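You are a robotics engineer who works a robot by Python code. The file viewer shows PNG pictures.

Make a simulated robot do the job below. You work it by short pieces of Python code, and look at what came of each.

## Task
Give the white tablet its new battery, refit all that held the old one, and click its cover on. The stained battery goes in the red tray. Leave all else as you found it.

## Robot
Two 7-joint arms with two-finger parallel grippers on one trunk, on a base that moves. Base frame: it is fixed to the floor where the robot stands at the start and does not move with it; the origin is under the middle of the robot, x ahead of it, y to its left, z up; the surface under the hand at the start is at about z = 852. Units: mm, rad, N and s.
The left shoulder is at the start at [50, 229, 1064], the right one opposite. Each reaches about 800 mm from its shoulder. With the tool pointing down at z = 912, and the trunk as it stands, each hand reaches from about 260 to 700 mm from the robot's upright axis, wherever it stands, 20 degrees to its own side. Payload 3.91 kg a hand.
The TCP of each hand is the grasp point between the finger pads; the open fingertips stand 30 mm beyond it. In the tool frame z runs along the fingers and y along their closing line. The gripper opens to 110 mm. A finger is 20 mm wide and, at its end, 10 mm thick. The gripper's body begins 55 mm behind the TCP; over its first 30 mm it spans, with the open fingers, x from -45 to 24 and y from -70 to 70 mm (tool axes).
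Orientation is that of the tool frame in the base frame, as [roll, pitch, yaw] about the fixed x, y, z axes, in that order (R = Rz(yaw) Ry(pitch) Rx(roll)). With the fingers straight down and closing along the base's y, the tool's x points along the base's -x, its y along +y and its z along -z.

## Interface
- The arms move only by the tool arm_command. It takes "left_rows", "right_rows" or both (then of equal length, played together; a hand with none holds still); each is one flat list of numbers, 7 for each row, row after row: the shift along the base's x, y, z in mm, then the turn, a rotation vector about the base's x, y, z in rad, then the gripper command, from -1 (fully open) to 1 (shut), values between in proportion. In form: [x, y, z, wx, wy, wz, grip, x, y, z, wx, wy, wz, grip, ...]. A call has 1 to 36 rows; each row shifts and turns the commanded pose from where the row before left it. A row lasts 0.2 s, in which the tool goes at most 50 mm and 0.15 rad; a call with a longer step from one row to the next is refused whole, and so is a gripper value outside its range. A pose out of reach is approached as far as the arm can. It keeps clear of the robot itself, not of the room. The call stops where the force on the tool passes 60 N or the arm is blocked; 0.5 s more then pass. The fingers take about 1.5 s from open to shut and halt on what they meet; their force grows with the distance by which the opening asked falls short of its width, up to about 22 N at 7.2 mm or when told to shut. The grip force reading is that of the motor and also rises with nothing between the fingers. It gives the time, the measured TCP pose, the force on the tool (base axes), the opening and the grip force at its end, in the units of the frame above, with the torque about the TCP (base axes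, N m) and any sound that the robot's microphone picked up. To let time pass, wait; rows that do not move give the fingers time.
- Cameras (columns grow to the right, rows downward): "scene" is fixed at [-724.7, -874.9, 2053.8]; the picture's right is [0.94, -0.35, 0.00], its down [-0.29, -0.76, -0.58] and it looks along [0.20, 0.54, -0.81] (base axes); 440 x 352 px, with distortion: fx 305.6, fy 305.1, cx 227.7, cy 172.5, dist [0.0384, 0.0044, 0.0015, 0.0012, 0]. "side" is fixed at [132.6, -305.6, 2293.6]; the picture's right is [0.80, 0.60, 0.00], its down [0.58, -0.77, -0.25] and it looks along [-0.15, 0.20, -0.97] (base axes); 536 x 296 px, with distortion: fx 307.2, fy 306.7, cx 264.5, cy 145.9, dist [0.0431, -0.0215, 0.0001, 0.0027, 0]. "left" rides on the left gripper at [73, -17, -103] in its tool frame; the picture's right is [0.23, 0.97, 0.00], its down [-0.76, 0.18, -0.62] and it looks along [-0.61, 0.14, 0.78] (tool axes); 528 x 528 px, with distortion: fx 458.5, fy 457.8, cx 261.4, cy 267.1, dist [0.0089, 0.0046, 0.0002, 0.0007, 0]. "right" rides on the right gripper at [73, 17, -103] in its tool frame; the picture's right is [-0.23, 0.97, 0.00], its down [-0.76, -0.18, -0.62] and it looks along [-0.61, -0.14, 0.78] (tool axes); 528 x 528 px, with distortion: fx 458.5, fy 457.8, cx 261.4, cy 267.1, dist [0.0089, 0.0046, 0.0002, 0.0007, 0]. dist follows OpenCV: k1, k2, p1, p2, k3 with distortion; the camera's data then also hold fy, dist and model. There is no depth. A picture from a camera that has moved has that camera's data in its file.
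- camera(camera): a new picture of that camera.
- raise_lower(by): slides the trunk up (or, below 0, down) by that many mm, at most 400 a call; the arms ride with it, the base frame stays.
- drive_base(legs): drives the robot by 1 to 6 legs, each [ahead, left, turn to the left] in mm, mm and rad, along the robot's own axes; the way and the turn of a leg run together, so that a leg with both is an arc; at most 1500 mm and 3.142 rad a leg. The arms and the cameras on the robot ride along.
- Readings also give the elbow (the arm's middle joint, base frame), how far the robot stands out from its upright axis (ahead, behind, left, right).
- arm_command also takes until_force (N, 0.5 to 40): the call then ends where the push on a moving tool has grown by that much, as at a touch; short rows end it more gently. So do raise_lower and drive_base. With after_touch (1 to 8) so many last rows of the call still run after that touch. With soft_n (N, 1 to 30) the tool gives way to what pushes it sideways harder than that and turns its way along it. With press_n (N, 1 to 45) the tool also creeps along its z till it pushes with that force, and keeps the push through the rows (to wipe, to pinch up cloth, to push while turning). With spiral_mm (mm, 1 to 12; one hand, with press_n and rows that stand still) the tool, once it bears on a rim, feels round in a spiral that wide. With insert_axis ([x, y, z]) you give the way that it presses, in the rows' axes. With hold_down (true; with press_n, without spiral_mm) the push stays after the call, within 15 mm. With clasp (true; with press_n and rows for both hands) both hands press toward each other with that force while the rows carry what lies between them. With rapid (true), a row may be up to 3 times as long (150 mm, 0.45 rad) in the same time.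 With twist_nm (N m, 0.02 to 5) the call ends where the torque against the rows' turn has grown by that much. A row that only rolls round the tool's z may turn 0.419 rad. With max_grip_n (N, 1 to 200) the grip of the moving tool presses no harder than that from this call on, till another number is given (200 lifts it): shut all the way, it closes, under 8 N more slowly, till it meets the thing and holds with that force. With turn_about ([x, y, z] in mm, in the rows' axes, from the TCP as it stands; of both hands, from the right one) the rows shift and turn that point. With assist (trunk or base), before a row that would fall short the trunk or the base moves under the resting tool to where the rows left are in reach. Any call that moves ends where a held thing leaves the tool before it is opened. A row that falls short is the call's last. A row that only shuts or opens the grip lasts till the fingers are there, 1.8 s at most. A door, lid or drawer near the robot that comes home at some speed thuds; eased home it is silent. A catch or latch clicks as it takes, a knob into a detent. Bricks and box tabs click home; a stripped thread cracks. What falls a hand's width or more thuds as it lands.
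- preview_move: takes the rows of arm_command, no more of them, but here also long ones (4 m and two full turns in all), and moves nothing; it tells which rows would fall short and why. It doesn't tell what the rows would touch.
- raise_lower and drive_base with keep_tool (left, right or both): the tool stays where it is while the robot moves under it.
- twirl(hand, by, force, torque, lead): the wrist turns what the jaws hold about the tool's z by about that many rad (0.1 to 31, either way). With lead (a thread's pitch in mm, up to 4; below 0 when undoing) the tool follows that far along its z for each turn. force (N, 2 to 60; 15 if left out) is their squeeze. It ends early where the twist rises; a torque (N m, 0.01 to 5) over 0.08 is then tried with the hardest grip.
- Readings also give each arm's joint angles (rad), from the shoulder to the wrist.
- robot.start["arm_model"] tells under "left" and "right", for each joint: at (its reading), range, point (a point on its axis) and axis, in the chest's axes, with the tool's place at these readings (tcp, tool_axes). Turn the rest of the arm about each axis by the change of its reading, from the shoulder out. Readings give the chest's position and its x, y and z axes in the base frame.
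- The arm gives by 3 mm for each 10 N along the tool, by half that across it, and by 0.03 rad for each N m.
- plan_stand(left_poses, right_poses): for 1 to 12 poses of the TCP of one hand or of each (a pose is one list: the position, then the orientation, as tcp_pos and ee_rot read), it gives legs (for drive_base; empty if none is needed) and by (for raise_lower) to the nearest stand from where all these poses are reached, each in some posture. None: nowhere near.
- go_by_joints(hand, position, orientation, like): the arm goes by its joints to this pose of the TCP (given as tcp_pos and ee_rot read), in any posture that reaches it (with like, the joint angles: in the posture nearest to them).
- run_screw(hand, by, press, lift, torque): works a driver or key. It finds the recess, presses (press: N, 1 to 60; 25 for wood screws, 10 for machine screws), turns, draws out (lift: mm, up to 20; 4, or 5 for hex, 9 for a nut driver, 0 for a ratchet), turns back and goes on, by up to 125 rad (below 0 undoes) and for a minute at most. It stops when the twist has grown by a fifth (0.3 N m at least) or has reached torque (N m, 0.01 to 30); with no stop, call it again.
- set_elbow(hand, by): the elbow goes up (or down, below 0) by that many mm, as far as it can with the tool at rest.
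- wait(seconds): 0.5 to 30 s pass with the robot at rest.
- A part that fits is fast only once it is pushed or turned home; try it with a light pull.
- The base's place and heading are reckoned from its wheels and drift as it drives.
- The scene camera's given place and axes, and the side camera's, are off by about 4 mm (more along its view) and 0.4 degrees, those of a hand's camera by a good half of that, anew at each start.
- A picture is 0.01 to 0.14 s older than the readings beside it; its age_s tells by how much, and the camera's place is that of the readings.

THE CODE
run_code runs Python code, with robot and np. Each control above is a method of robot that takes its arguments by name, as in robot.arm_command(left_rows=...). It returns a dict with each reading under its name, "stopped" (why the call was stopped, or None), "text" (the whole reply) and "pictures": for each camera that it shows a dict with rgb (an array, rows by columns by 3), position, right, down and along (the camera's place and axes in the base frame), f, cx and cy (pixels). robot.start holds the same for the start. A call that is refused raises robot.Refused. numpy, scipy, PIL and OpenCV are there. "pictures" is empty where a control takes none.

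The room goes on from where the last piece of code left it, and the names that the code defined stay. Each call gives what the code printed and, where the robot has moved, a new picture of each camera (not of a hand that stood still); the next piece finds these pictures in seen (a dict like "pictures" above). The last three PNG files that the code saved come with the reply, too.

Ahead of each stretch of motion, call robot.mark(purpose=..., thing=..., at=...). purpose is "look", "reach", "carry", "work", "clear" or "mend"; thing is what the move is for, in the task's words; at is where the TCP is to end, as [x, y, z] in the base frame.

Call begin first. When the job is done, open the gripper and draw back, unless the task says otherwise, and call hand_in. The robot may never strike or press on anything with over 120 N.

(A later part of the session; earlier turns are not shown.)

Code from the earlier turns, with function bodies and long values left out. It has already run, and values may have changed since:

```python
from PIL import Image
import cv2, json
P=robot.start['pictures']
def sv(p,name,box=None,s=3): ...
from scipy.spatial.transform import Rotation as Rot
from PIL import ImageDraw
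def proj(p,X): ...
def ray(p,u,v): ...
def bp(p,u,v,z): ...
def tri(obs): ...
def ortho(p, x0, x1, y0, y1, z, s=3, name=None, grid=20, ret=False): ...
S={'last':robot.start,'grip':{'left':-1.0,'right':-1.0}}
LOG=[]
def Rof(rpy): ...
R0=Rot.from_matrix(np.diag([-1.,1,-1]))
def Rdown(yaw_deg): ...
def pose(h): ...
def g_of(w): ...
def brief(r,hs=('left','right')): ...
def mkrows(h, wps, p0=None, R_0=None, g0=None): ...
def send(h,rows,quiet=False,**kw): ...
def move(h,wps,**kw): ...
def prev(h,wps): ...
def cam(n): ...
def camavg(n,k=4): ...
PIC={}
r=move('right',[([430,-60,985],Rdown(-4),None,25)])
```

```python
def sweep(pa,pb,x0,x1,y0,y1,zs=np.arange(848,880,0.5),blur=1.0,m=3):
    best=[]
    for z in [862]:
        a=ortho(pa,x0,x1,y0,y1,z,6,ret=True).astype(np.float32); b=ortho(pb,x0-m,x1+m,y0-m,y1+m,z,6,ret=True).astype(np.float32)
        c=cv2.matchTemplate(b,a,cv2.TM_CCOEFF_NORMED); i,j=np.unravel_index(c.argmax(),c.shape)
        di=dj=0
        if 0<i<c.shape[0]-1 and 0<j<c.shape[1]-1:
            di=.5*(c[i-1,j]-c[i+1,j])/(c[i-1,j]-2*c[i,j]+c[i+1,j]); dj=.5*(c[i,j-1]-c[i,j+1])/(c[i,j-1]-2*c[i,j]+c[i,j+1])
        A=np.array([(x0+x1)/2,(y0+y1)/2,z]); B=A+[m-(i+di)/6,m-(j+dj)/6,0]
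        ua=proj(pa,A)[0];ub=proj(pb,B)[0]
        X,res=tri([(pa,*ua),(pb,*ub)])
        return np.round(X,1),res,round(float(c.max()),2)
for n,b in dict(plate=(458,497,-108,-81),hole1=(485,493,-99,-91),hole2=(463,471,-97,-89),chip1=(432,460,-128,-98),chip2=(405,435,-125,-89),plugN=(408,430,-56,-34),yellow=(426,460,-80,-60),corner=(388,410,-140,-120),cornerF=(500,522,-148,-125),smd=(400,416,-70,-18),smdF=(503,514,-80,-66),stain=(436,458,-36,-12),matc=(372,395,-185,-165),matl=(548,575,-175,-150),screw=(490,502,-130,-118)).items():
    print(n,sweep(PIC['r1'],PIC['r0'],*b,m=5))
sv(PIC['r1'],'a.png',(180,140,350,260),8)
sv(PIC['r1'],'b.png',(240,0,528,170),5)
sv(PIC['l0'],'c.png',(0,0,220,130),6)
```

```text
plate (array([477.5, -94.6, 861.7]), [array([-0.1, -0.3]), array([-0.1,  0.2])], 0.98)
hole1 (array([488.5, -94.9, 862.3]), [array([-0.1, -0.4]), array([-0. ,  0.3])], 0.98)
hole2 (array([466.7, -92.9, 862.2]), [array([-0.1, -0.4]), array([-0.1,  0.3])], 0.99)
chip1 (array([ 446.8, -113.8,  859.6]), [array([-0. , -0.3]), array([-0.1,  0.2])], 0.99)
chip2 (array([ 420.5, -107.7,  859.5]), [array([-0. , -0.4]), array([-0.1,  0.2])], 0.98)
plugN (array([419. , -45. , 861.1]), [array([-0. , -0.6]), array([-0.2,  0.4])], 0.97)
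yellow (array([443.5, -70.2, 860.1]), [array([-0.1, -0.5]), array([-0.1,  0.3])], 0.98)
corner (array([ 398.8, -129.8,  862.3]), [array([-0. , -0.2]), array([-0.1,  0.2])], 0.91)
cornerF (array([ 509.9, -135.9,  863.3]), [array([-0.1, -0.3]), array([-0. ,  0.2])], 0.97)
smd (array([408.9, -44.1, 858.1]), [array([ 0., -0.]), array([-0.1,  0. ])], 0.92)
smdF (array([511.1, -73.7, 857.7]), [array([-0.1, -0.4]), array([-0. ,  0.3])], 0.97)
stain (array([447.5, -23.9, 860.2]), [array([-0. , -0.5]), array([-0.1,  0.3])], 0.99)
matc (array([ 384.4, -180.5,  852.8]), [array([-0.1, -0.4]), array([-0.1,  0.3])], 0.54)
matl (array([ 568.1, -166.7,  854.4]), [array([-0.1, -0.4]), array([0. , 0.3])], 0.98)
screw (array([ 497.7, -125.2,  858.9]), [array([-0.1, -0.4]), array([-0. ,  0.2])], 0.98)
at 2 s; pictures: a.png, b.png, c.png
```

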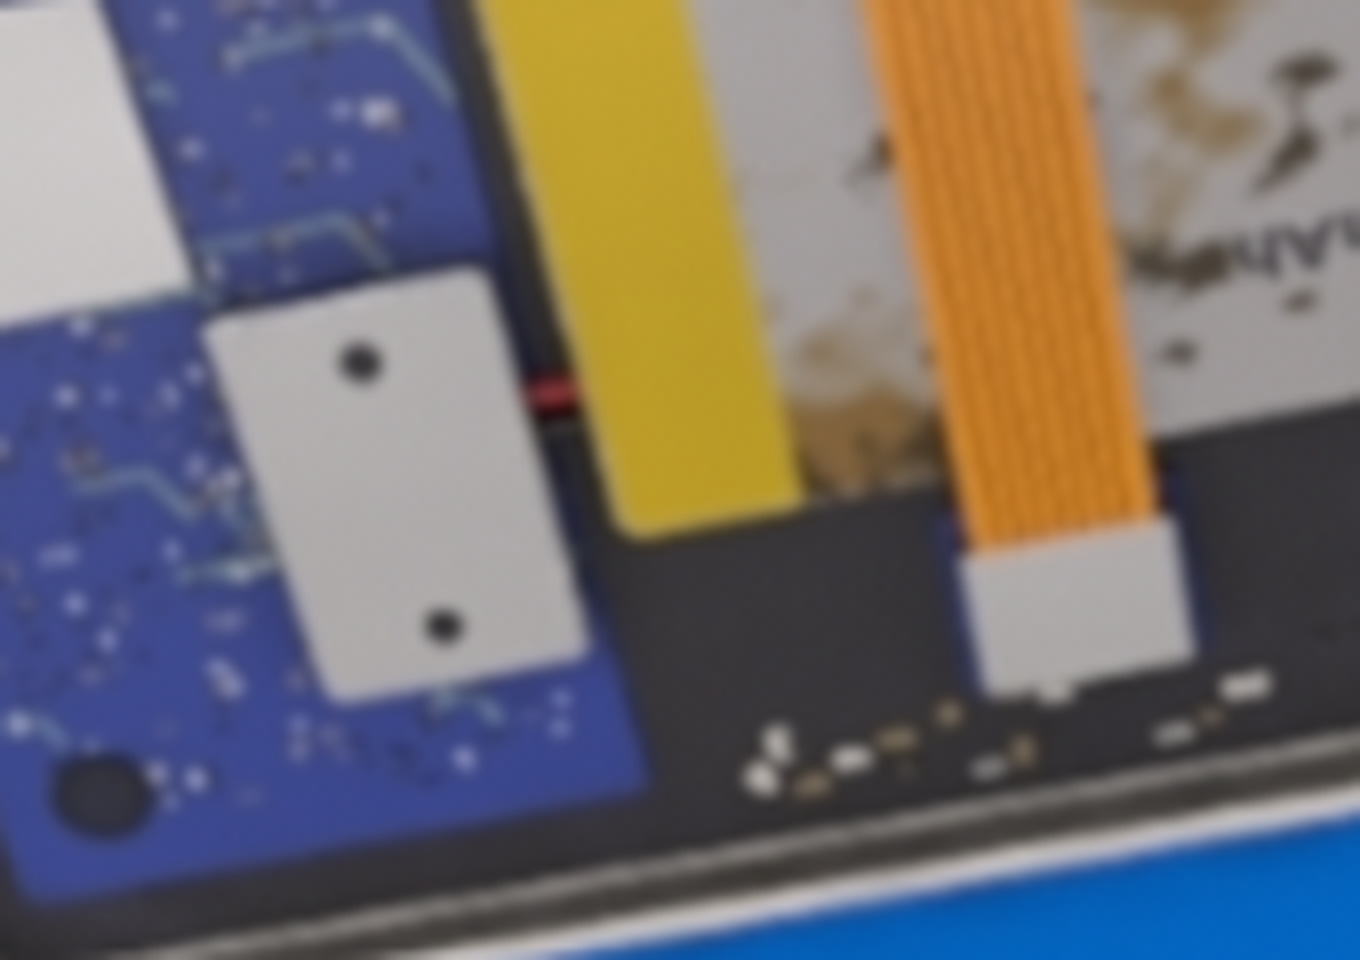

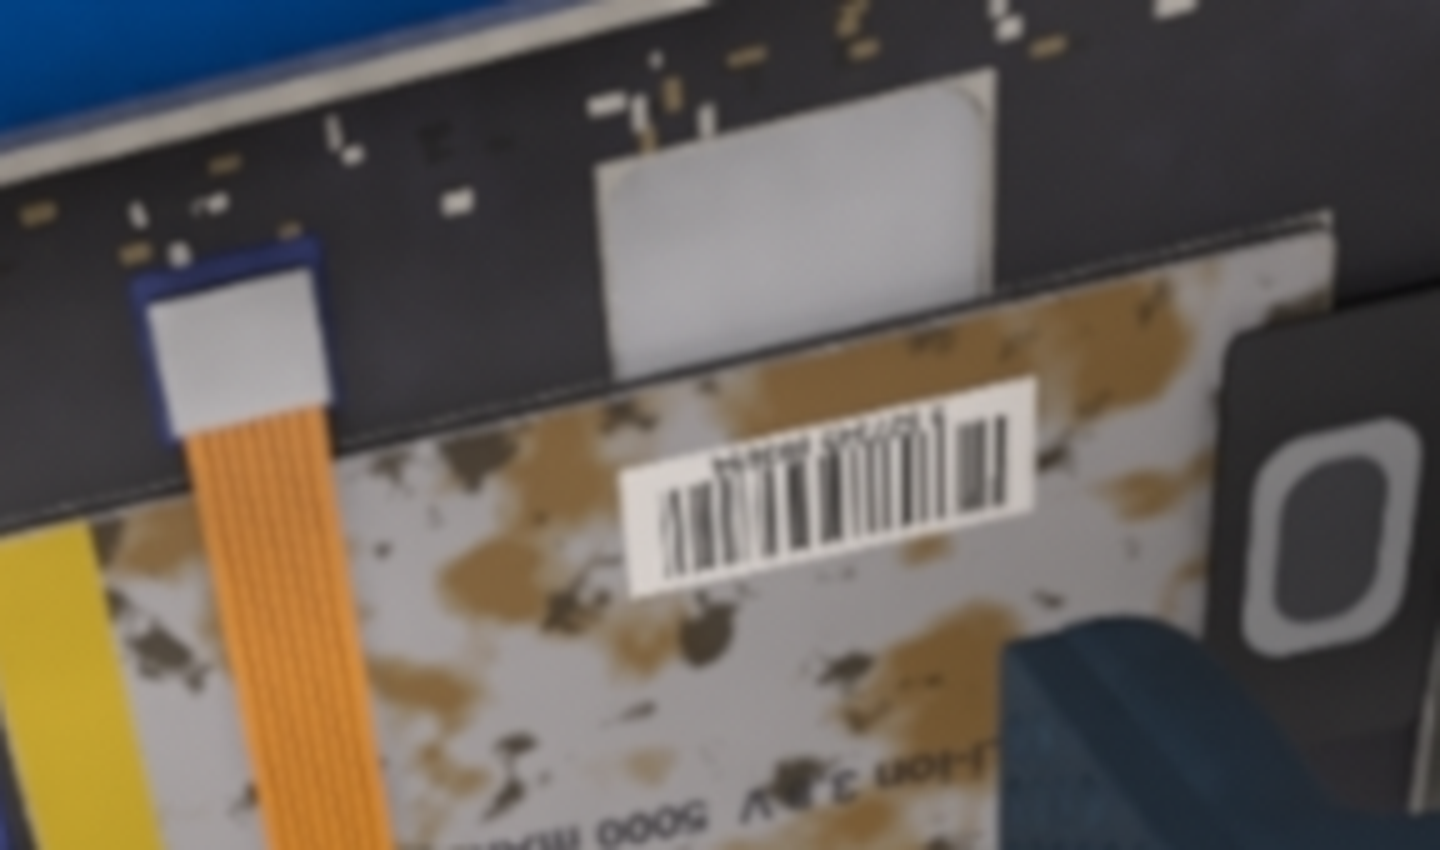

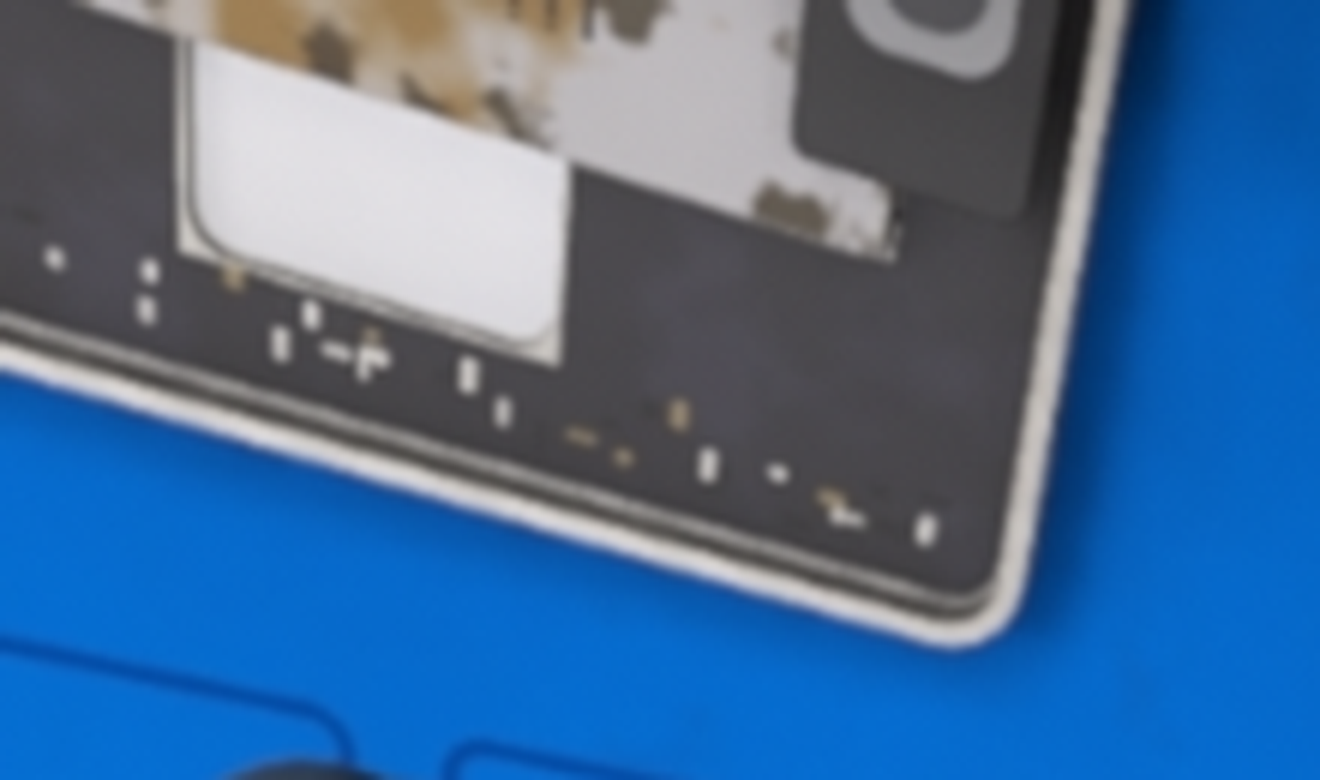

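```python
def shot(h,name,k=4):
    p=camavg(h,k); p['tcp'],p['R']=pose(h); p['w']=S['last'][h+'_grip_width']; PIC[name]=p; return p
PIC['r0']['tcp']=np.array(robot.start['right_tcp_pos']);PIC['r0']['R']=Rof(robot.start['right_ee_rot'])
PIC['l0']['tcp']=np.array(robot.start['left_tcp_pos']);PIC['l0']['R']=Rof(robot.start['left_ee_rot'])
PIC['r1']['tcp'],PIC['r1']['R']=pose('right')
for n in ['r0','r1','l0']:
    p=PIC[n]; print(n,p['R'].inv().apply(p['position']-p['tcp']),p['R'].inv().apply(p['along']))
brief(S['last'])
w=[([472,-82,945],Rdown(-93.7),60,20)]
prev('right',w)
robot.mark(purpose='reach',thing='plate over the battery plug',at=[472,-82,945])
r=move('right',w)
print(r['text'])
p=shot('right','r2')
sv(p,'a.png',(0,0,528,350),2.6)
ortho(p,385,545,-150,-10,862,7,'b.png',10)
```

```text
r0 [  74.38955623   17.70471569 -102.2895252 ] [-0.60721627 -0.14192326  0.78181603]
r1 [  72.93349026   18.54082076 -103.82140417] [-0.60698718 -0.14425877  0.78158402]
l0 [  73.3886826   -18.10321818 -100.66272775] [-0.60633363  0.14282351  0.78232222]
left pos [494.4, 112.6, 1045.6] rot(deg) [-0.03 -0.06 -0.03] F [0.2, -0.9, 0.1] T [-0.02, 0.02, 0.05] w 110.2 gf 0.0
right pos [428.2, -61.3, 982.7] rot(deg) [-0.15 -0.06 -3.87] F [0.0, -0.3, 0.4] T [0.0, 0.01, 0.0] w 110.1 gf 0.1
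t 1.9 stopped None ["right joints allow a turn about the tool's z of: [5.236, -1.222]"]
12 every row is in reach
right pos [475.4, -79.5, 946.5] rot(deg) [  0.15   0.   -93.83] F [0.4, -0.2, 0.4] T [0.02, -0.04, 0.04] w 59.7 gf 0.1
t 4.8 stopped None ["right joints allow a turn about the tool's z of: [3.665, -2.618]"]
clock: 4.8
left_tcp_pos: [494.5, 112.7, 1045.4]
left_ee_rot: [-3.141, 0.001, 3.141]
left_wrist_force: [-0.2, 0.2, 0.8]
left_wrist_torque: [-0.01, -0.02, -0.01]
left_grip_width: 110.2
left_grasp_force: 0.2
left_joint angles: [1.719, 0.421, -1.237, 1.415, -1.489, 1.979, -2.107]
left_elbow: [335.5, 339.7, 1114.9]
right_tcp_pos: [475.4, -79.5, 946.5]
right_ee_rot: [3.139, 0.0, 1.504]
right_wrist_force: [0.4, -0.2, 0.4]
right_wrist_torque: [0.02, -0.04, 0.04]
right_grip_width: 59.7
right_grasp_force: 0.1
right_joint angles: [1.883, 0.435, -1.761, 1.593, -1.292, 1.51, -0.38]
right_elbow: [327.0, -342.7, 1150.3]
right joints allow a turn about the tool's z of: [3.665, -2.618]
trunk travel left (down, up): [-284.0, 219.0]
robot x, y, heading: [4.4, -3.2, -0.006]
stands out: [540.0, 295.0, 409.0, 406.0]
chest position: [0.8, -0.8, 1063.6]
chest axes: [[1.0, 0.0, 0.0], [0.0, 1.0, 0.0], [0.0, 0.0, 1.0]]
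at 5 s; pictures: scene, right, side, a.png, b.png
```

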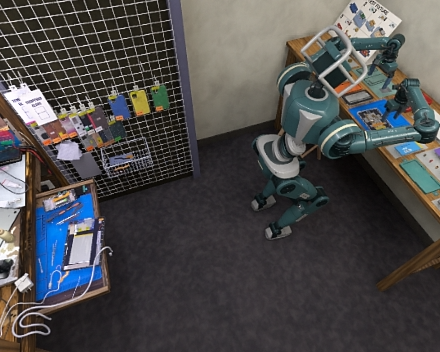

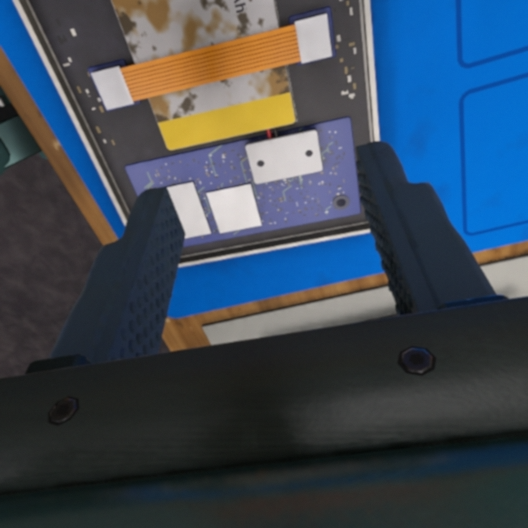

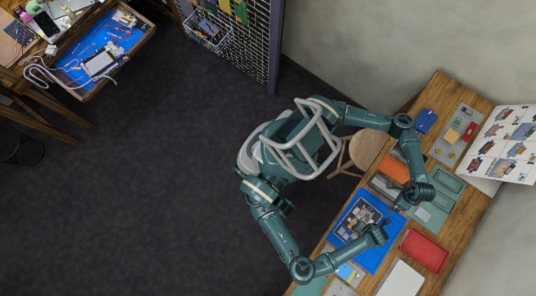

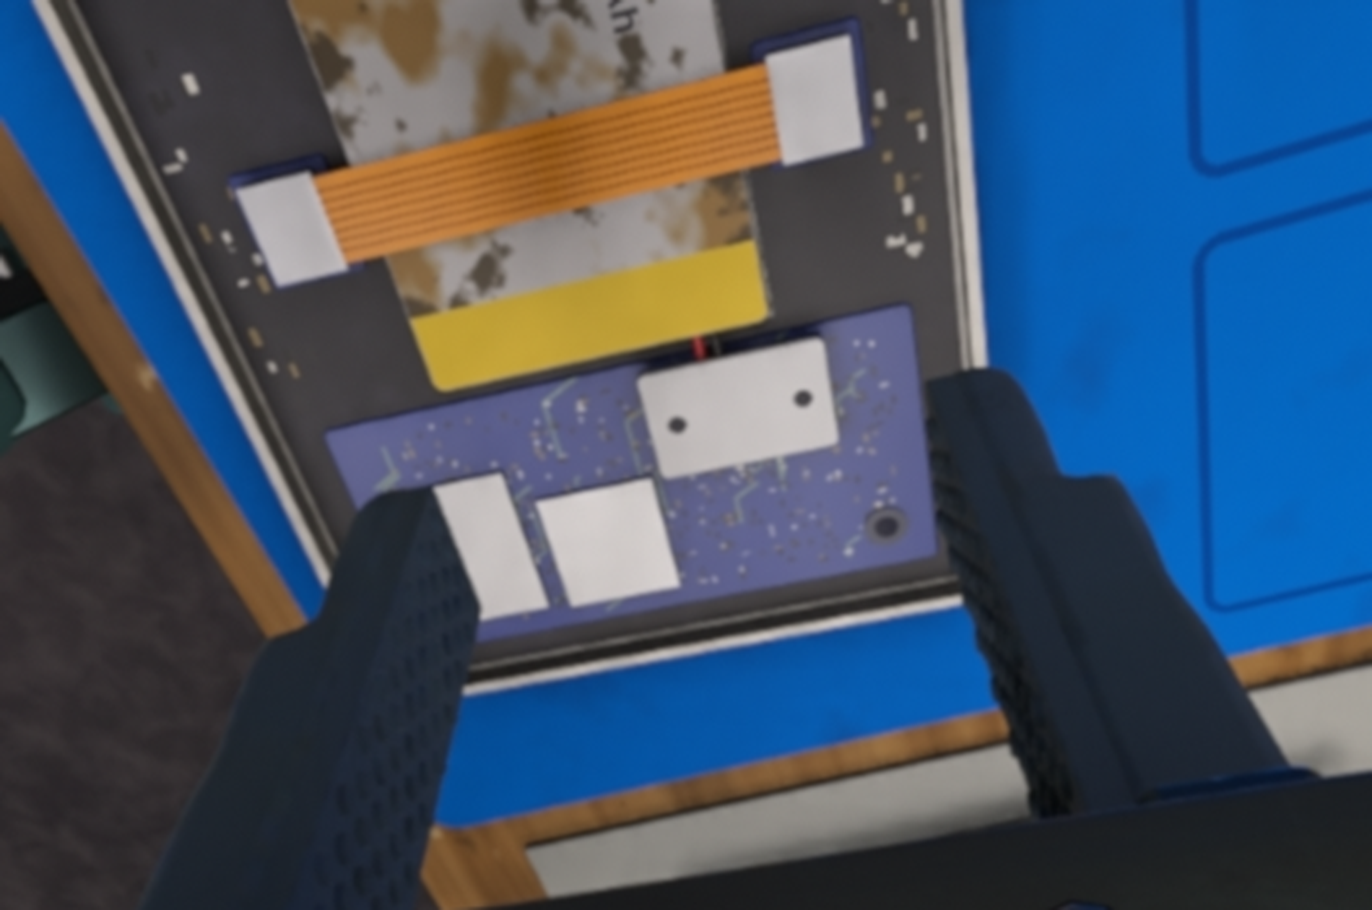

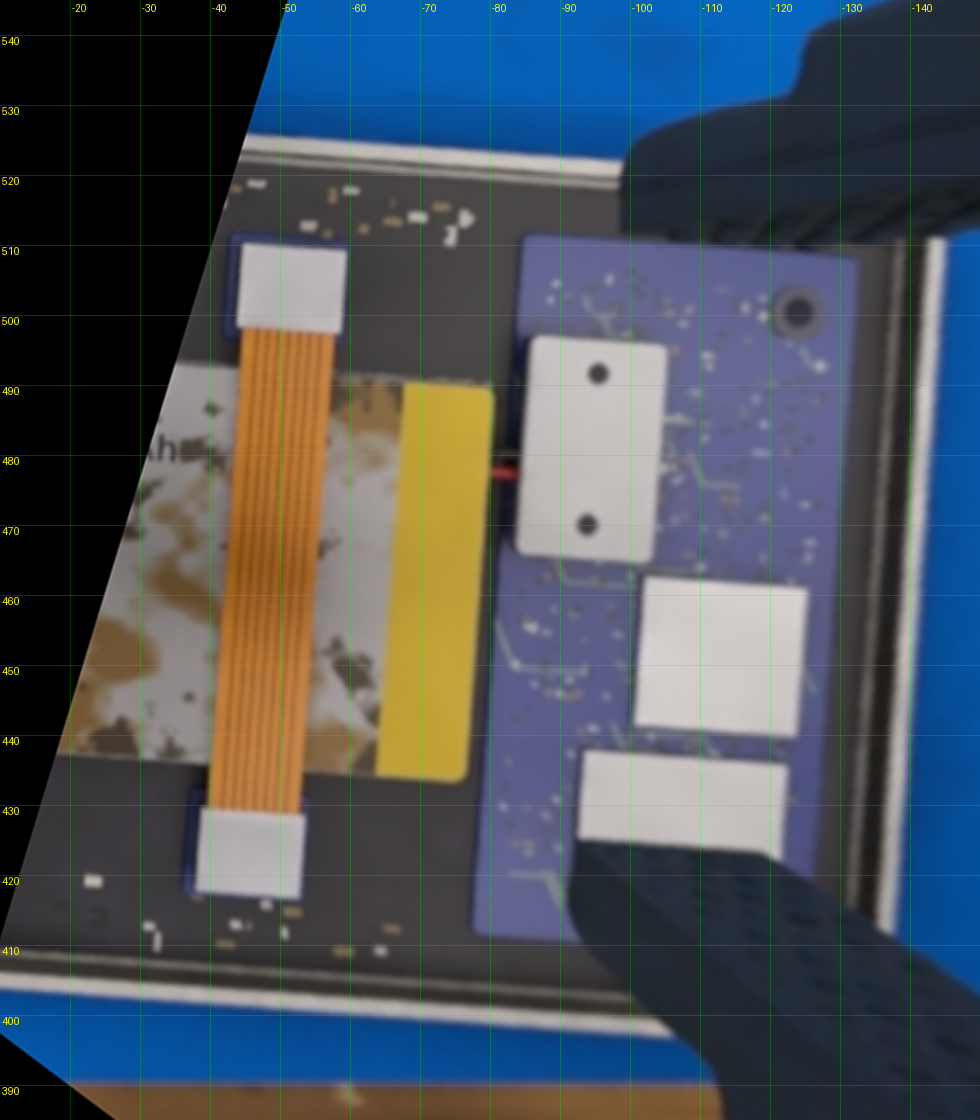

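```python
AM=robot.start['arm_model']
def fk(h,q,chest=np.array([0,0,1064.3])):
    m=AM[h]; p=np.array(m['tcp'],float); R=Rot.from_matrix(np.array(m['tool_axes']).T)
    for i in range(6,-1,-1):
        Q=Rot.from_rotvec(np.array(m['axis'][i])/np.linalg.norm(m['axis'][i])*(q[i]-m['at'][i])); c=np.array(m['point'][i])
        p=Q.apply(p-c)+c; R=Q*R
    return p+chest,R
c0=np.array([374.9,-181.2,1089.7])
cm=[c0,c0+[55,120.9,-105.4]]; cm.append(cm[1]+[472-428.2,-82+61.3,945-982.7])
for n,r,c in zip(['r0','r1','r2'],[robot.start]+LOG,cm):
    p=PIC[n]; f=fk('right',r['right_joint angles'])
    print(n,'cmd',c,'read',p['tcp'],'fromcam',np.round(p['position']-p['R'].apply([73,17,-103]),1),'fk',np.round(f[0],1),np.round((f[1]*R0.inv()).as_euler('xyz',degrees=True),2))
    print('   axes',np.round(p['R'].inv().apply(np.array([p['right'],p['down'],p['along']])),4).tolist())
for i in range(3):
    r=robot.camera(camera='right'); print(r['pictures']['right']['position'],r.get('right_tcp_pos'),r.get('right_joint angles'),r.get('clock'))
sv(PIC['r2'],'a.png',(100,160,220,300),8)
sv(PIC['r2'],'b.png',(330,120,450,260),8)
```

```text
r0 cmd [ 374.9 -181.2 1089.7] read [ 375.  -180.9 1090.4] fromcam [ 373.6 -180.2 1089.7] fk [ 374.8 -181.4 1089.5] [-0.05  0.03  0.02]
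   axes [[-0.2272, 0.9738, 0.0002], [-0.7613, -0.1775, -0.6236], [-0.6072, -0.1419, 0.7818]]
r1 cmd [429.9 -60.3 984.3] read [428.2 -61.3 982.7] fromcam [428.4 -59.8 983.5] fk [429.8 -61.1 983.4] [-0.1  -0.16 -4.02]
   axes [[-0.2308, 0.973, 0.0004], [-0.7605, -0.1801, -0.6239], [-0.607, -0.1443, 0.7816]]
r2 cmd [473.7 -81.  946.6] read [475.4 -79.5 946.5] fromcam [475.  -79.4 946.9] fk [474.5 -79.9 947.5] [ 1.800e-01  4.000e-02 -9.389e+01]
   axes [[-0.2284, 0.9736, 0.0007], [-0.7622, -0.1784, -0.6223], [-0.6056, -0.1428, 0.7828]]
[ 496.6   -7.7 1049.9] None None None
[ 496.6   -7.7 1049.9] None None None
[ 496.6   -7.7 1049.9] None None None
at 5 s; pictures: a.png, b.png
```

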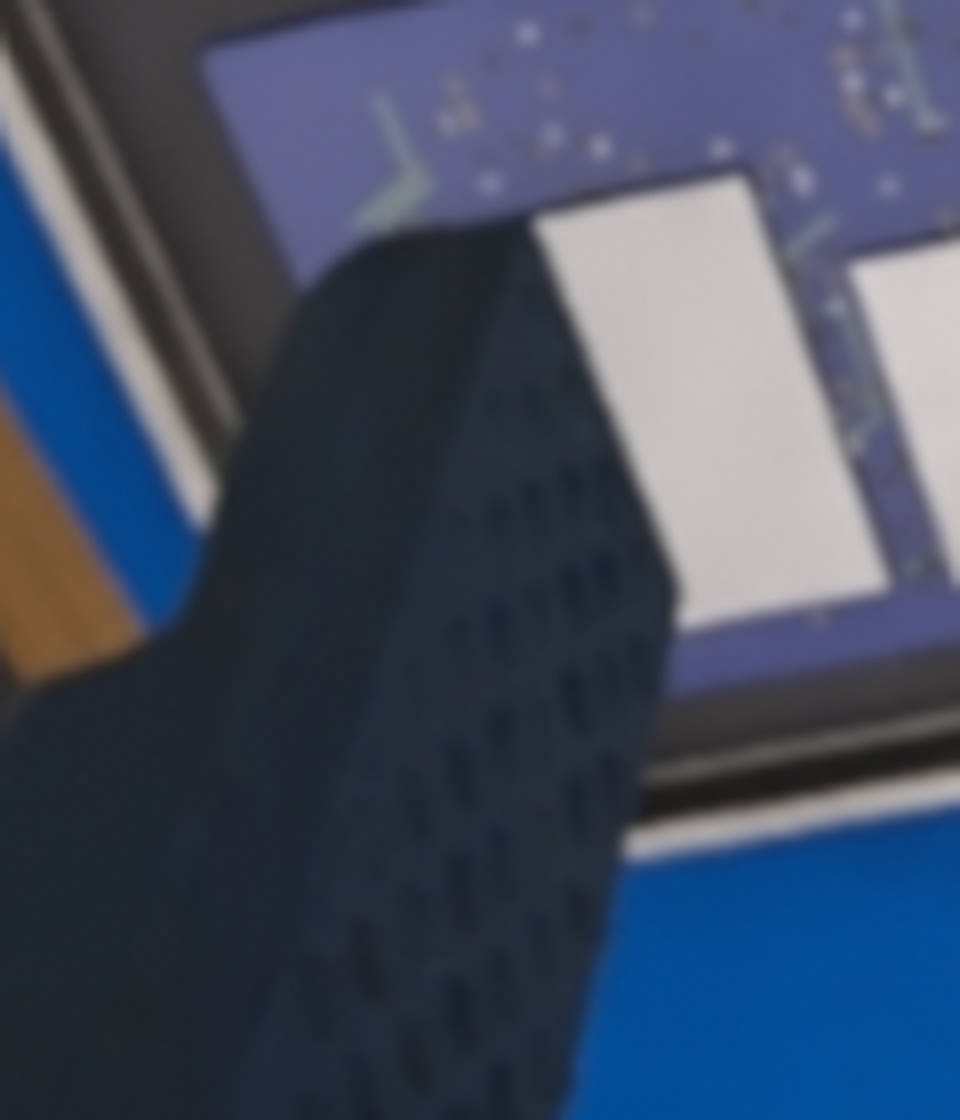

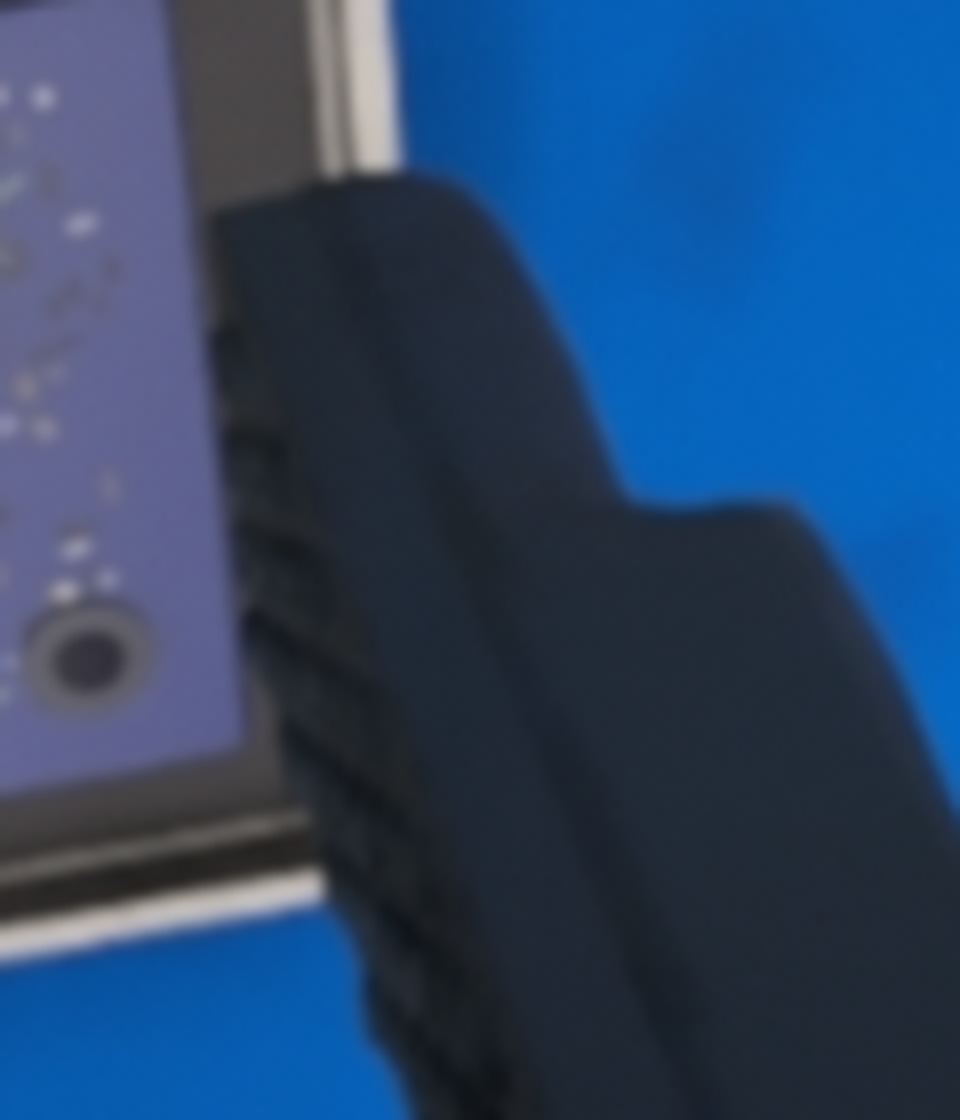

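```python
from scipy.optimize import least_squares
def orthon(M):
    U,_,V=np.linalg.svd(M); return U@V
NOM={'right':(np.array([73.3,17.1,-103.]),Rot.from_matrix(orthon(np.array([[-0.2272,0.9738,0],[-0.7613,-0.1776,-0.6236],[-0.6072,-0.1417,0.7818]]).T))),
     'left':(np.array([73.3,-17.1,-103.]),Rot.from_matrix(orthon(np.array([[0.2272,0.9738,0],[-0.7613,0.1776,-0.6236],[-0.6072,0.1417,0.7818]]).T)))}
MNT={'right':np.zeros(6),'left':np.zeros(6)}
def setcam(p,t,R,m=None):
    h=p['h']; m=MNT[h] if m is None else m
    q=dict(p); q['position']=t+R.apply(NOM[h][0]+m[:3]); M=(R*Rot.from_rotvec(m[3:])*NOM[h][1]).as_matrix()
    q['right'],q['down'],q['along']=M.T; q['t']=np.array(t);q['Rt']=R; return q
def prior(p,h,r):
    p['h']=h
    Rc=Rot.from_matrix(orthon(np.array([p['right'],p['down'],p['along']]).T))*NOM[h][1].inv()
    f=fk(h,r[h+'_joint angles'])
    R=Rot.concatenate([Rc,Rc,p['R'],f[1]]).mean()
    t=(p['position']-R.apply(NOM[h][0])+p['tcp']+f[0])/3
    p['t0'],p['R0']=t,R; p['w']=r[h+'_grip_width']
    return setcam(p,t,R)
for n,r in zip(['r0','r1','r2'],[robot.start]+LOG): PIC[n]=prior(PIC[n],'right',r)
PIC['l0']=prior(PIC['l0'],'left',robot.start)
def shot(h,name,k=4):
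    p=camavg(h,k); p['tcp'],p['R']=pose(h); PIC[name]=prior(p,h,S['last']); return PIC[name]
def match(pa,pb,X,hs=4,m=6,s=6,Xb=None):
    x,y,z=X; xb,yb,zb=X if Xb is None else Xb
    for pp,c in((pa,X),(pb,(xb,yb,zb))):
        uv=proj(pp,[[c[0]+a*hs,c[1]+b*hs,c[2]] for a in(-1,1) for b in (-1,1)])
        if uv.min()<0 or uv.max()>527: return None
    e=1e-6
    a=ortho(pa,x-hs-e,x+hs,y-hs-e,y+hs,z,s,ret=True).astype(np.float32); b=ortho(pb,xb-hs-m-e,xb+hs+m,yb-hs-m-e,yb+hs+m,zb,s,ret=True).astype(np.float32)
    c=cv2.matchTemplate(b,a,cv2.TM_CCOEFF_NORMED); i,j=np.unravel_index(c.argmax(),c.shape)
    if not(0<i<c.shape[0]-1 and 0<j<c.shape[1]-1): return None
    di=.5*(c[i-1,j]-c[i+1,j])/(c[i-1,j]-2*c[i,j]+c[i+1,j]); dj=.5*(c[i,j-1]-c[i,j+1])/(c[i,j-1]-2*c[i,j]+c[i,j+1])
    B=np.array([xb+m-(i+di)/s,yb+m-(j+dj)/s,zb]); return proj(pb,B)[0],float(c.max()),B
# features, from the r1 ortho at z=862
F0=dict(hole1=(488.8,-95,862),hole2=(467,-93.5,862),pl1=(494,-85.7,862),pl2=(493,-105,862),pl3=(462.5,-83.3,862),
 c1a=(456.7,-125.7,859.6),c1b=(436.6,-100.7,859.6),c2a=(433,-93.7,859.6),c2b=(409.7,-91.8,859.6),c2c=(407.5,-121,859.6),c12=(433,-123.5,859.6),
 screw=(495.5,-124.5,859),tr=(444,-85,858.5),bd1=(506.6,-85,858.5),bd2=(405.5,-77.7,858.5),bd3=(503.3,-133.5,858.5),
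 y1=(486,-80.3,860),y2=(429,-76,860),y3=(430,-63.3,860),y4=(486.7,-67.5,860),st1=(445,-59.5,860),st2=(435.5,-25.5,860),st3=(483,-39.7,860),st4=(459,-7,860),bc1=(440.5,-13,860),bc2=(456,24.5,860),
 pn1=(414.3,-37,862),pn2=(413,-52,862),pn3=(426,-38,862),pn4=(425,-52.5,862),pf1=(507.4,-44,862),pf3=(495,-43.3,862),pf4=(494.3,-58,862),
 s1=(412.7,-23,858),s2=(405.5,-31.5,858),s3=(402.5,-64.3,858),s4=(507,-75.5,858),s5=(508.5,-70,858),s6=(513.5,-46.6,858),s7=(511.3,-29,858),s8=(512,-21,858),s9=(513,-7.5,858),s10=(514.5,9.5,858),s11=(410.5,-7,858),s12=(412,24.5,858),
 rc1=(413.7,-10.5,858),rc2=(416.3,23.3,858),rc3=(508,-17.6,858),rc4=(510.5,16.5,858))
FT={}
for k,(x,y,z) in F0.items():
    uv=proj(PIC['r1'],[x,y,862])[0]; FT[k]=dict(X=bp(PIC['r1'],*uv,z),obs={'r1':uv},ref='r1')
def track(n,keys=None,m=7,th=0.85,hs=4):
    c=0
    for k in (keys or FT):
        f=FT[k]
        if f['ref']==n or f.get('off'): continue
        X=bp(PIC[f['ref']],*f['obs'][f['ref']],f['X'][2])
        r=match(PIC[f['ref']],PIC[n],X,f.get('hs',hs),m); f['obs'].pop(n,None)
        if r and r[1]>th: f['obs'][n]=r[0]; c+=1
    return c
FING=[('r2',1,-1,(165.9,186.5)),('r2',-1,-1,(184.3,233.3)),('r2',1,1,(356.5,146.1)),('r1',1,-1,(94.1,201.8)),('r1',-1,-1,(117.6,246.4)),('r1',1,1,(440.3,128.3))]
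def BA(names,verbose=True):
    keys=[k for k in FT if sum(n in names for n in FT[k]['obs'])>=2]
    N=len(names)
    def unpack(v):
        m={'right':v[:6],'left':v[6:12]}
        ps={n:setcam(PIC[n],PIC[n]['t0']+v[14+6*i:17+6*i],Rot.from_rotvec(v[17+6*i:20+6*i])*PIC[n]['R0'],m[PIC[n]['h']]) for i,n in enumerate(names)}
        return m,ps,v[14+6*N:].reshape(-1,3)
    idx={n:[j for j,k in enumerate(keys) if n in FT[k]['obs']] for n in names}
    ob={n:np.array([FT[keys[j]]['obs'][n] for j in idx[n]]) for n in names}
    def rob(e): return np.sign(e)*np.sqrt(2*(np.sqrt(1+e*e)-1))
    def res(v):
        m,ps,X=unpack(v)
        o=[v[:12]/np.tile([2,2,2,.004,.004,.004],2),[v[12]/1,v[13]/0.5],v[14:14+6*N]/np.tile([.5,.5,.5,.001,.001,.001],N)]
        for n in names:
            if idx[n]: o.append(rob((proj(ps[n],X[idx[n]])-ob[n]).ravel()/0.25))
        for n,a,b,uv in FING:
            if n in names:
                p=ps[n]; o.append((proj(p,p['t']+p['Rt'].apply([a*(10+v[12]),b*(p['w']/2+v[13]),30]))[0]-uv)/0.6)
        return np.concatenate(o)
    v=np.concatenate([MNT['right'],MNT['left'],np.zeros(2+6*N)]+[FT[k]['X'] for k in keys])
    s=least_squares(res,v,x_scale='jac'); m,ps,X=unpack(s.x)
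    MNT.update({h:m[h].copy() for h in m}); PIC.update(ps)
    for k,x in zip(keys,X): FT[k]['X']=x.copy()
    print('cost',s.cost,'mount',{h:np.round(m[h],4) for h in m},'finger',s.x[12:14])
    for i,n in enumerate(names): print(n,np.round(ps[n]['t'],2),np.round((ps[n]['Rt']*R0.inv()).as_euler('xyz',degrees=True),2),np.round(s.x[14+6*i:17+6*i],2))
    if verbose:
        for k in keys: print(k,np.round(FT[k]['X'],1),{n:round(float(np.linalg.norm(proj(PIC[n],FT[k]['X'])[0]-uv)),1) for n,uv in FT[k]['obs'].items() if n in names})
        print(np.round(res(s.x)[-2*len(FING):]*.6,1))
for n in['r0','r2','l0']: print(n,track(n))
BA(['r0','r1','r2','l0'],False)
for n in['r0','r2','l0']: print(n,track(n,m=2))
BA(['r0','r1','r2','l0'])
```

```text
r0 31
r2 30
l0 6
cost 23.574200764247202 mount {'right': array([-1.696e-01, -1.181e+00,  1.280e-02,  4.000e-04, -3.000e-04,
       -2.100e-03]), 'left': array([ 3.4230e-01,  1.0224e+00,  1.9681e+00, -3.4000e-03,  1.1000e-03,
        2.3000e-03])} finger [-0.59007381  0.95891371]
r0 [ 374.57 -181.3  1089.86] [-0.02 -0.    0.01] [ 0.01 -0.43  0.  ]
r1 [429.21 -60.74 982.78] [-0.14 -0.08 -4.  ] [ 0.33  0.09 -0.44]
r2 [474.59 -79.38 947.48] [ 1.500e-01  6.000e-02 -9.387e+01] [-0.31  0.28  0.56]
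l0 [ 494.15  112.39 1044.21] [-0.   -0.01 -0.02] [-0.02  0.06 -0.12]
r0 31
r2 30
l0 6
cost 23.92644888125796 mount {'right': array([-1.6680e-01, -1.1843e+00,  1.0600e-02,  4.0000e-04, -3.0000e-04,
       -2.1000e-03]), 'left': array([ 3.2630e-01,  1.0221e+00,  1.9850e+00, -3.5000e-03,  1.1000e-03,
        2.3000e-03])} finger [-0.59006973  0.95962604]
r0 [ 374.57 -181.3  1089.86] [-0.02 -0.    0.  ] [ 0.01 -0.43  0.  ]
r1 [429.21 -60.74 982.78] [-0.14 -0.08 -4.  ] [ 0.33  0.09 -0.44]
r2 [474.58 -79.38 947.48] [ 1.500e-01  6.000e-02 -9.387e+01] [-0.32  0.28  0.56]
l0 [ 494.15  112.39 1044.21] [-0.   -0.01 -0.02] [-0.02  0.06 -0.12]
hole1 [490.1 -96.2 860.3] {'r1': 0.0, 'r0': 0.2, 'r2': 0.1}
hole2 [468.2 -94.7 860.3] {'r1': 0.0, 'r0': 0.1, 'r2': 0.0}
pl1 [495.4 -86.9 860.2] {'r1': 0.1, 'r0': 0.1, 'r2': 0.0}
pl2 [ 494.5 -106.3  860.1] {'r1': 0.1, 'r0': 0.0, 'r2': 0.1}
pl3 [464.  -84.7 859.3] {'r1': 0.1, 'r0': 0.2, 'r2': 0.2}
c1a [ 459.  -128.1  857.9] {'r1': 0.0, 'r0': 0.1, 'r2': 0.1}
c1b [ 438.5 -102.7  858. ] {'r1': 0.1, 'r0': 0.1, 'r2': 0.0}
c2a [434.8 -95.6 858. ] {'r1': 0.1, 'r0': 0.1, 'r2': 0.2}
c2b [411.1 -93.7 858.2] {'r1': 0.0, 'r0': 0.0}
c2c [ 409.  -123.5  857.7] {'r1': 0.0, 'r0': 0.0}
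c12 [ 434.9 -126.   857.8] {'r1': 0.1, 'r0': 0.0, 'r2': 0.1}
screw [ 499.  -127.1  856.9] {'r1': 0.1, 'r0': 0.1}
tr [446.5 -87.  856.6] {'r1': 0.0, 'r0': 0.1, 'r2': 0.1}
bd1 [510.3 -86.8 857. ] {'r1': 0.1, 'r0': 0.1, 'r2': 0.1}
bd2 [407.1 -79.7 856.6] {'r1': 0.1, 'r0': 0.1, 'r2': 0.2}
bd3 [ 506.4 -136.   857.5] {'r1': 0.3, 'r0': 0.7, 'r2': 0.9}
y1 [488.5 -81.6 858.2] {'r1': 0.3, 'r0': 0.2, 'r2': 0.1}
y2 [430.6 -77.5 858.2] {'r1': 0.2, 'r0': 0.2, 'r2': 0.4}
y3 [431.5 -64.6 858.5] {'r1': 0.0, 'r0': 0.1, 'r2': 0.1}
y4 [489.1 -68.8 858.4] {'r1': 0.1, 'r0': 0.1, 'r2': 0.0}
st1 [446.7 -60.7 858.6] {'r1': 0.0, 'r0': 0.1, 'r2': 0.0}
st2 [436.9 -26.3 858.7] {'r1': 0.0, 'r0': 0.1, 'r2': 0.0}
st3 [485.  -40.6 858.8] {'r1': 0.0, 'r2': 0.0}
bc1 [442.  -13.6 858.5] {'r1': 0.0, 'r0': 0.0}
pn1 [415.1 -38.1 860. ] {'r1': 0.1, 'r0': 0.1, 'r2': 0.0}
pn2 [413.9 -53.2 859.8] {'r1': 0.0, 'r0': 0.3, 'r2': 0.2}
pn3 [427.  -39.1 860. ] {'r1': 0.1, 'r0': 0.2, 'r2': 0.2}
pn4 [426.  -53.6 859.7] {'r1': 0.0, 'r0': 0.0, 'r2': 0.0}
pf3 [496.7 -44.2 859.6] {'r1': 0.1, 'r2': 0.1}
pf4 [496.  -59.  859.6] {'r1': 0.1, 'r2': 0.1}
s1 [414.6 -23.6 855.6] {'r1': 0.1, 'r0': 0.1, 'r2': 0.0}
s2 [407.2 -32.4 855.8] {'r1': 0.1, 'r2': 0.0}
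s3 [404.3 -66.1 855.8] {'r1': 0.2, 'r0': 0.6}
s4 [511.7 -77.3 855.4] {'r1': 0.1, 'r0': 0.2, 'r2': 0.0}
s5 [513.2 -71.6 855.4] {'r1': 0.1, 'r0': 0.2, 'r2': 0.1}
s7 [515.6 -29.6 856. ] {'r1': 0.1, 'l0': 0.1}
s8 [516.3 -21.4 856. ] {'r1': 0.0, 'l0': 0.0}
s9 [517.3  -7.5 855.9] {'r1': 0.0, 'l0': 0.0}
s10 [518.9   9.9 855.8] {'r1': 0.0, 'l0': 0.0}
rc3 [512.2 -17.9 856. ] {'r1': 0.1, 'l0': 0.1}
rc4 [514.5  17.  856.1] {'r1': 0.2, 'l0': 0.2}
[-0.2  0.1  0.4 -0.1 -0.7  0.2  0.1 -0.   0.1 -0.1  0.6 -0.2]
at 5 s; pictures: none, as the robot has not moved
```

```python
CUR={'right':(PIC['r2']['t'],PIC['r2']['Rt']),'left':(PIC['l0']['t'],PIC['l0']['Rt'])}
def eul(R): return np.round((R*R0.inv()).as_euler('xyz',degrees=True),2)
def solvepose(n):
    p=PIC[n]; keys=[k for k in FT if n in FT[k]['obs']]
    if len(keys)<3: return 0
    X=np.array([FT[k]['X'] for k in keys]); U=np.array([FT[k]['obs'][n] for k in keys])
    def mk(v): return setcam(p,p['t0']+v[:3],Rot.from_rotvec(v[3:])*p['R0'])
    def res(v):
        e=(proj(mk(v),X)-U).ravel()/0.35
        return np.concatenate([v/[.7,.7,.7,.001,.001,.001],np.sign(e)*np.sqrt(np.log1p(e*e))])
    s=least_squares(lambda v:np.concatenate([v/[.7,.7,.7,.001,.001,.001],(proj(mk(v),X)-U).ravel()/0.35]),np.zeros(6),loss='soft_l1',x_scale=[1,1,1,.001,.001,.001])
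    s=least_squares(res,s.x,x_scale=[1,1,1,.001,.001,.001]); PIC[n]=mk(s.x)
    e=np.linalg.norm(proj(PIC[n],X)-U,axis=1)
    for k,ee in zip(keys,e):
        if ee>1.5: FT[k]['obs'].pop(n)
    return (int((e<=1.5).sum()),len(keys),round(float(np.median(e)),2))
def loc(h,n):
    shot(h,n); track(n,m=3); a=solvepose(n)
    if a: track(n,m=1.5); a=solvepose(n)
    p=PIC[n]; CUR[h]=(p['t'],p['Rt']); print(n,'loc',np.round(p['t'],2),eul(p['Rt']),'vs reading',np.round(p['t']-p['t0'],2),a); return p
def est(h):
    r=S['last']; f=fk(h,r[h+'_joint angles']); p,R=pose(h); return (p+f[0])/2,Rot.concatenate([R,f[1]]).mean()
def go(h,wps,**kw):
    r=send(h,mkrows(h,wps,*CUR[h]),**kw); CUR[h]=est(h); return r
TY=-4.05
ex=np.array([np.cos(np.radians(TY)),np.sin(np.radians(TY)),0]); ey=np.array([-ex[1],ex[0],0]); ez=np.array([0,0,1.])
RT=Rdown(TY-90)
Gp=np.array([479.15,-95.45,0])+1.5*ey
robot.mark(purpose='reach',thing='plate over the battery plug',at=list(Gp+895*ez))
go('right',[(Gp+915*ez,RT,41,15),(Gp+895*ez,RT,41,8)])
p=loc('right','r3')
sv(p,'a.png',(120,40,420,300),4.5)
ortho(p,385,545,-150,-10,860.3,7,'b.png',10)
```

```text
right pos [478.7, -95.7, 894.4] rot(deg) [  0.15   0.   -93.83] F [0.3, -0.8, 0.0] T [0.01, -0.02, -0.03] w 41.4 gf 0.0
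t 6.4 stopped None ["right joints allow a turn about the tool's z of: [3.665, -2.618]"]
r3 loc [478.86 -95.23 895.61] [ 1.400e-01  5.000e-02 -9.395e+01] vs reading [-0.08  0.15  0.91] (19, 19, 0.34)
at 6 s; pictures: scene, right, side, a.png, b.png
```

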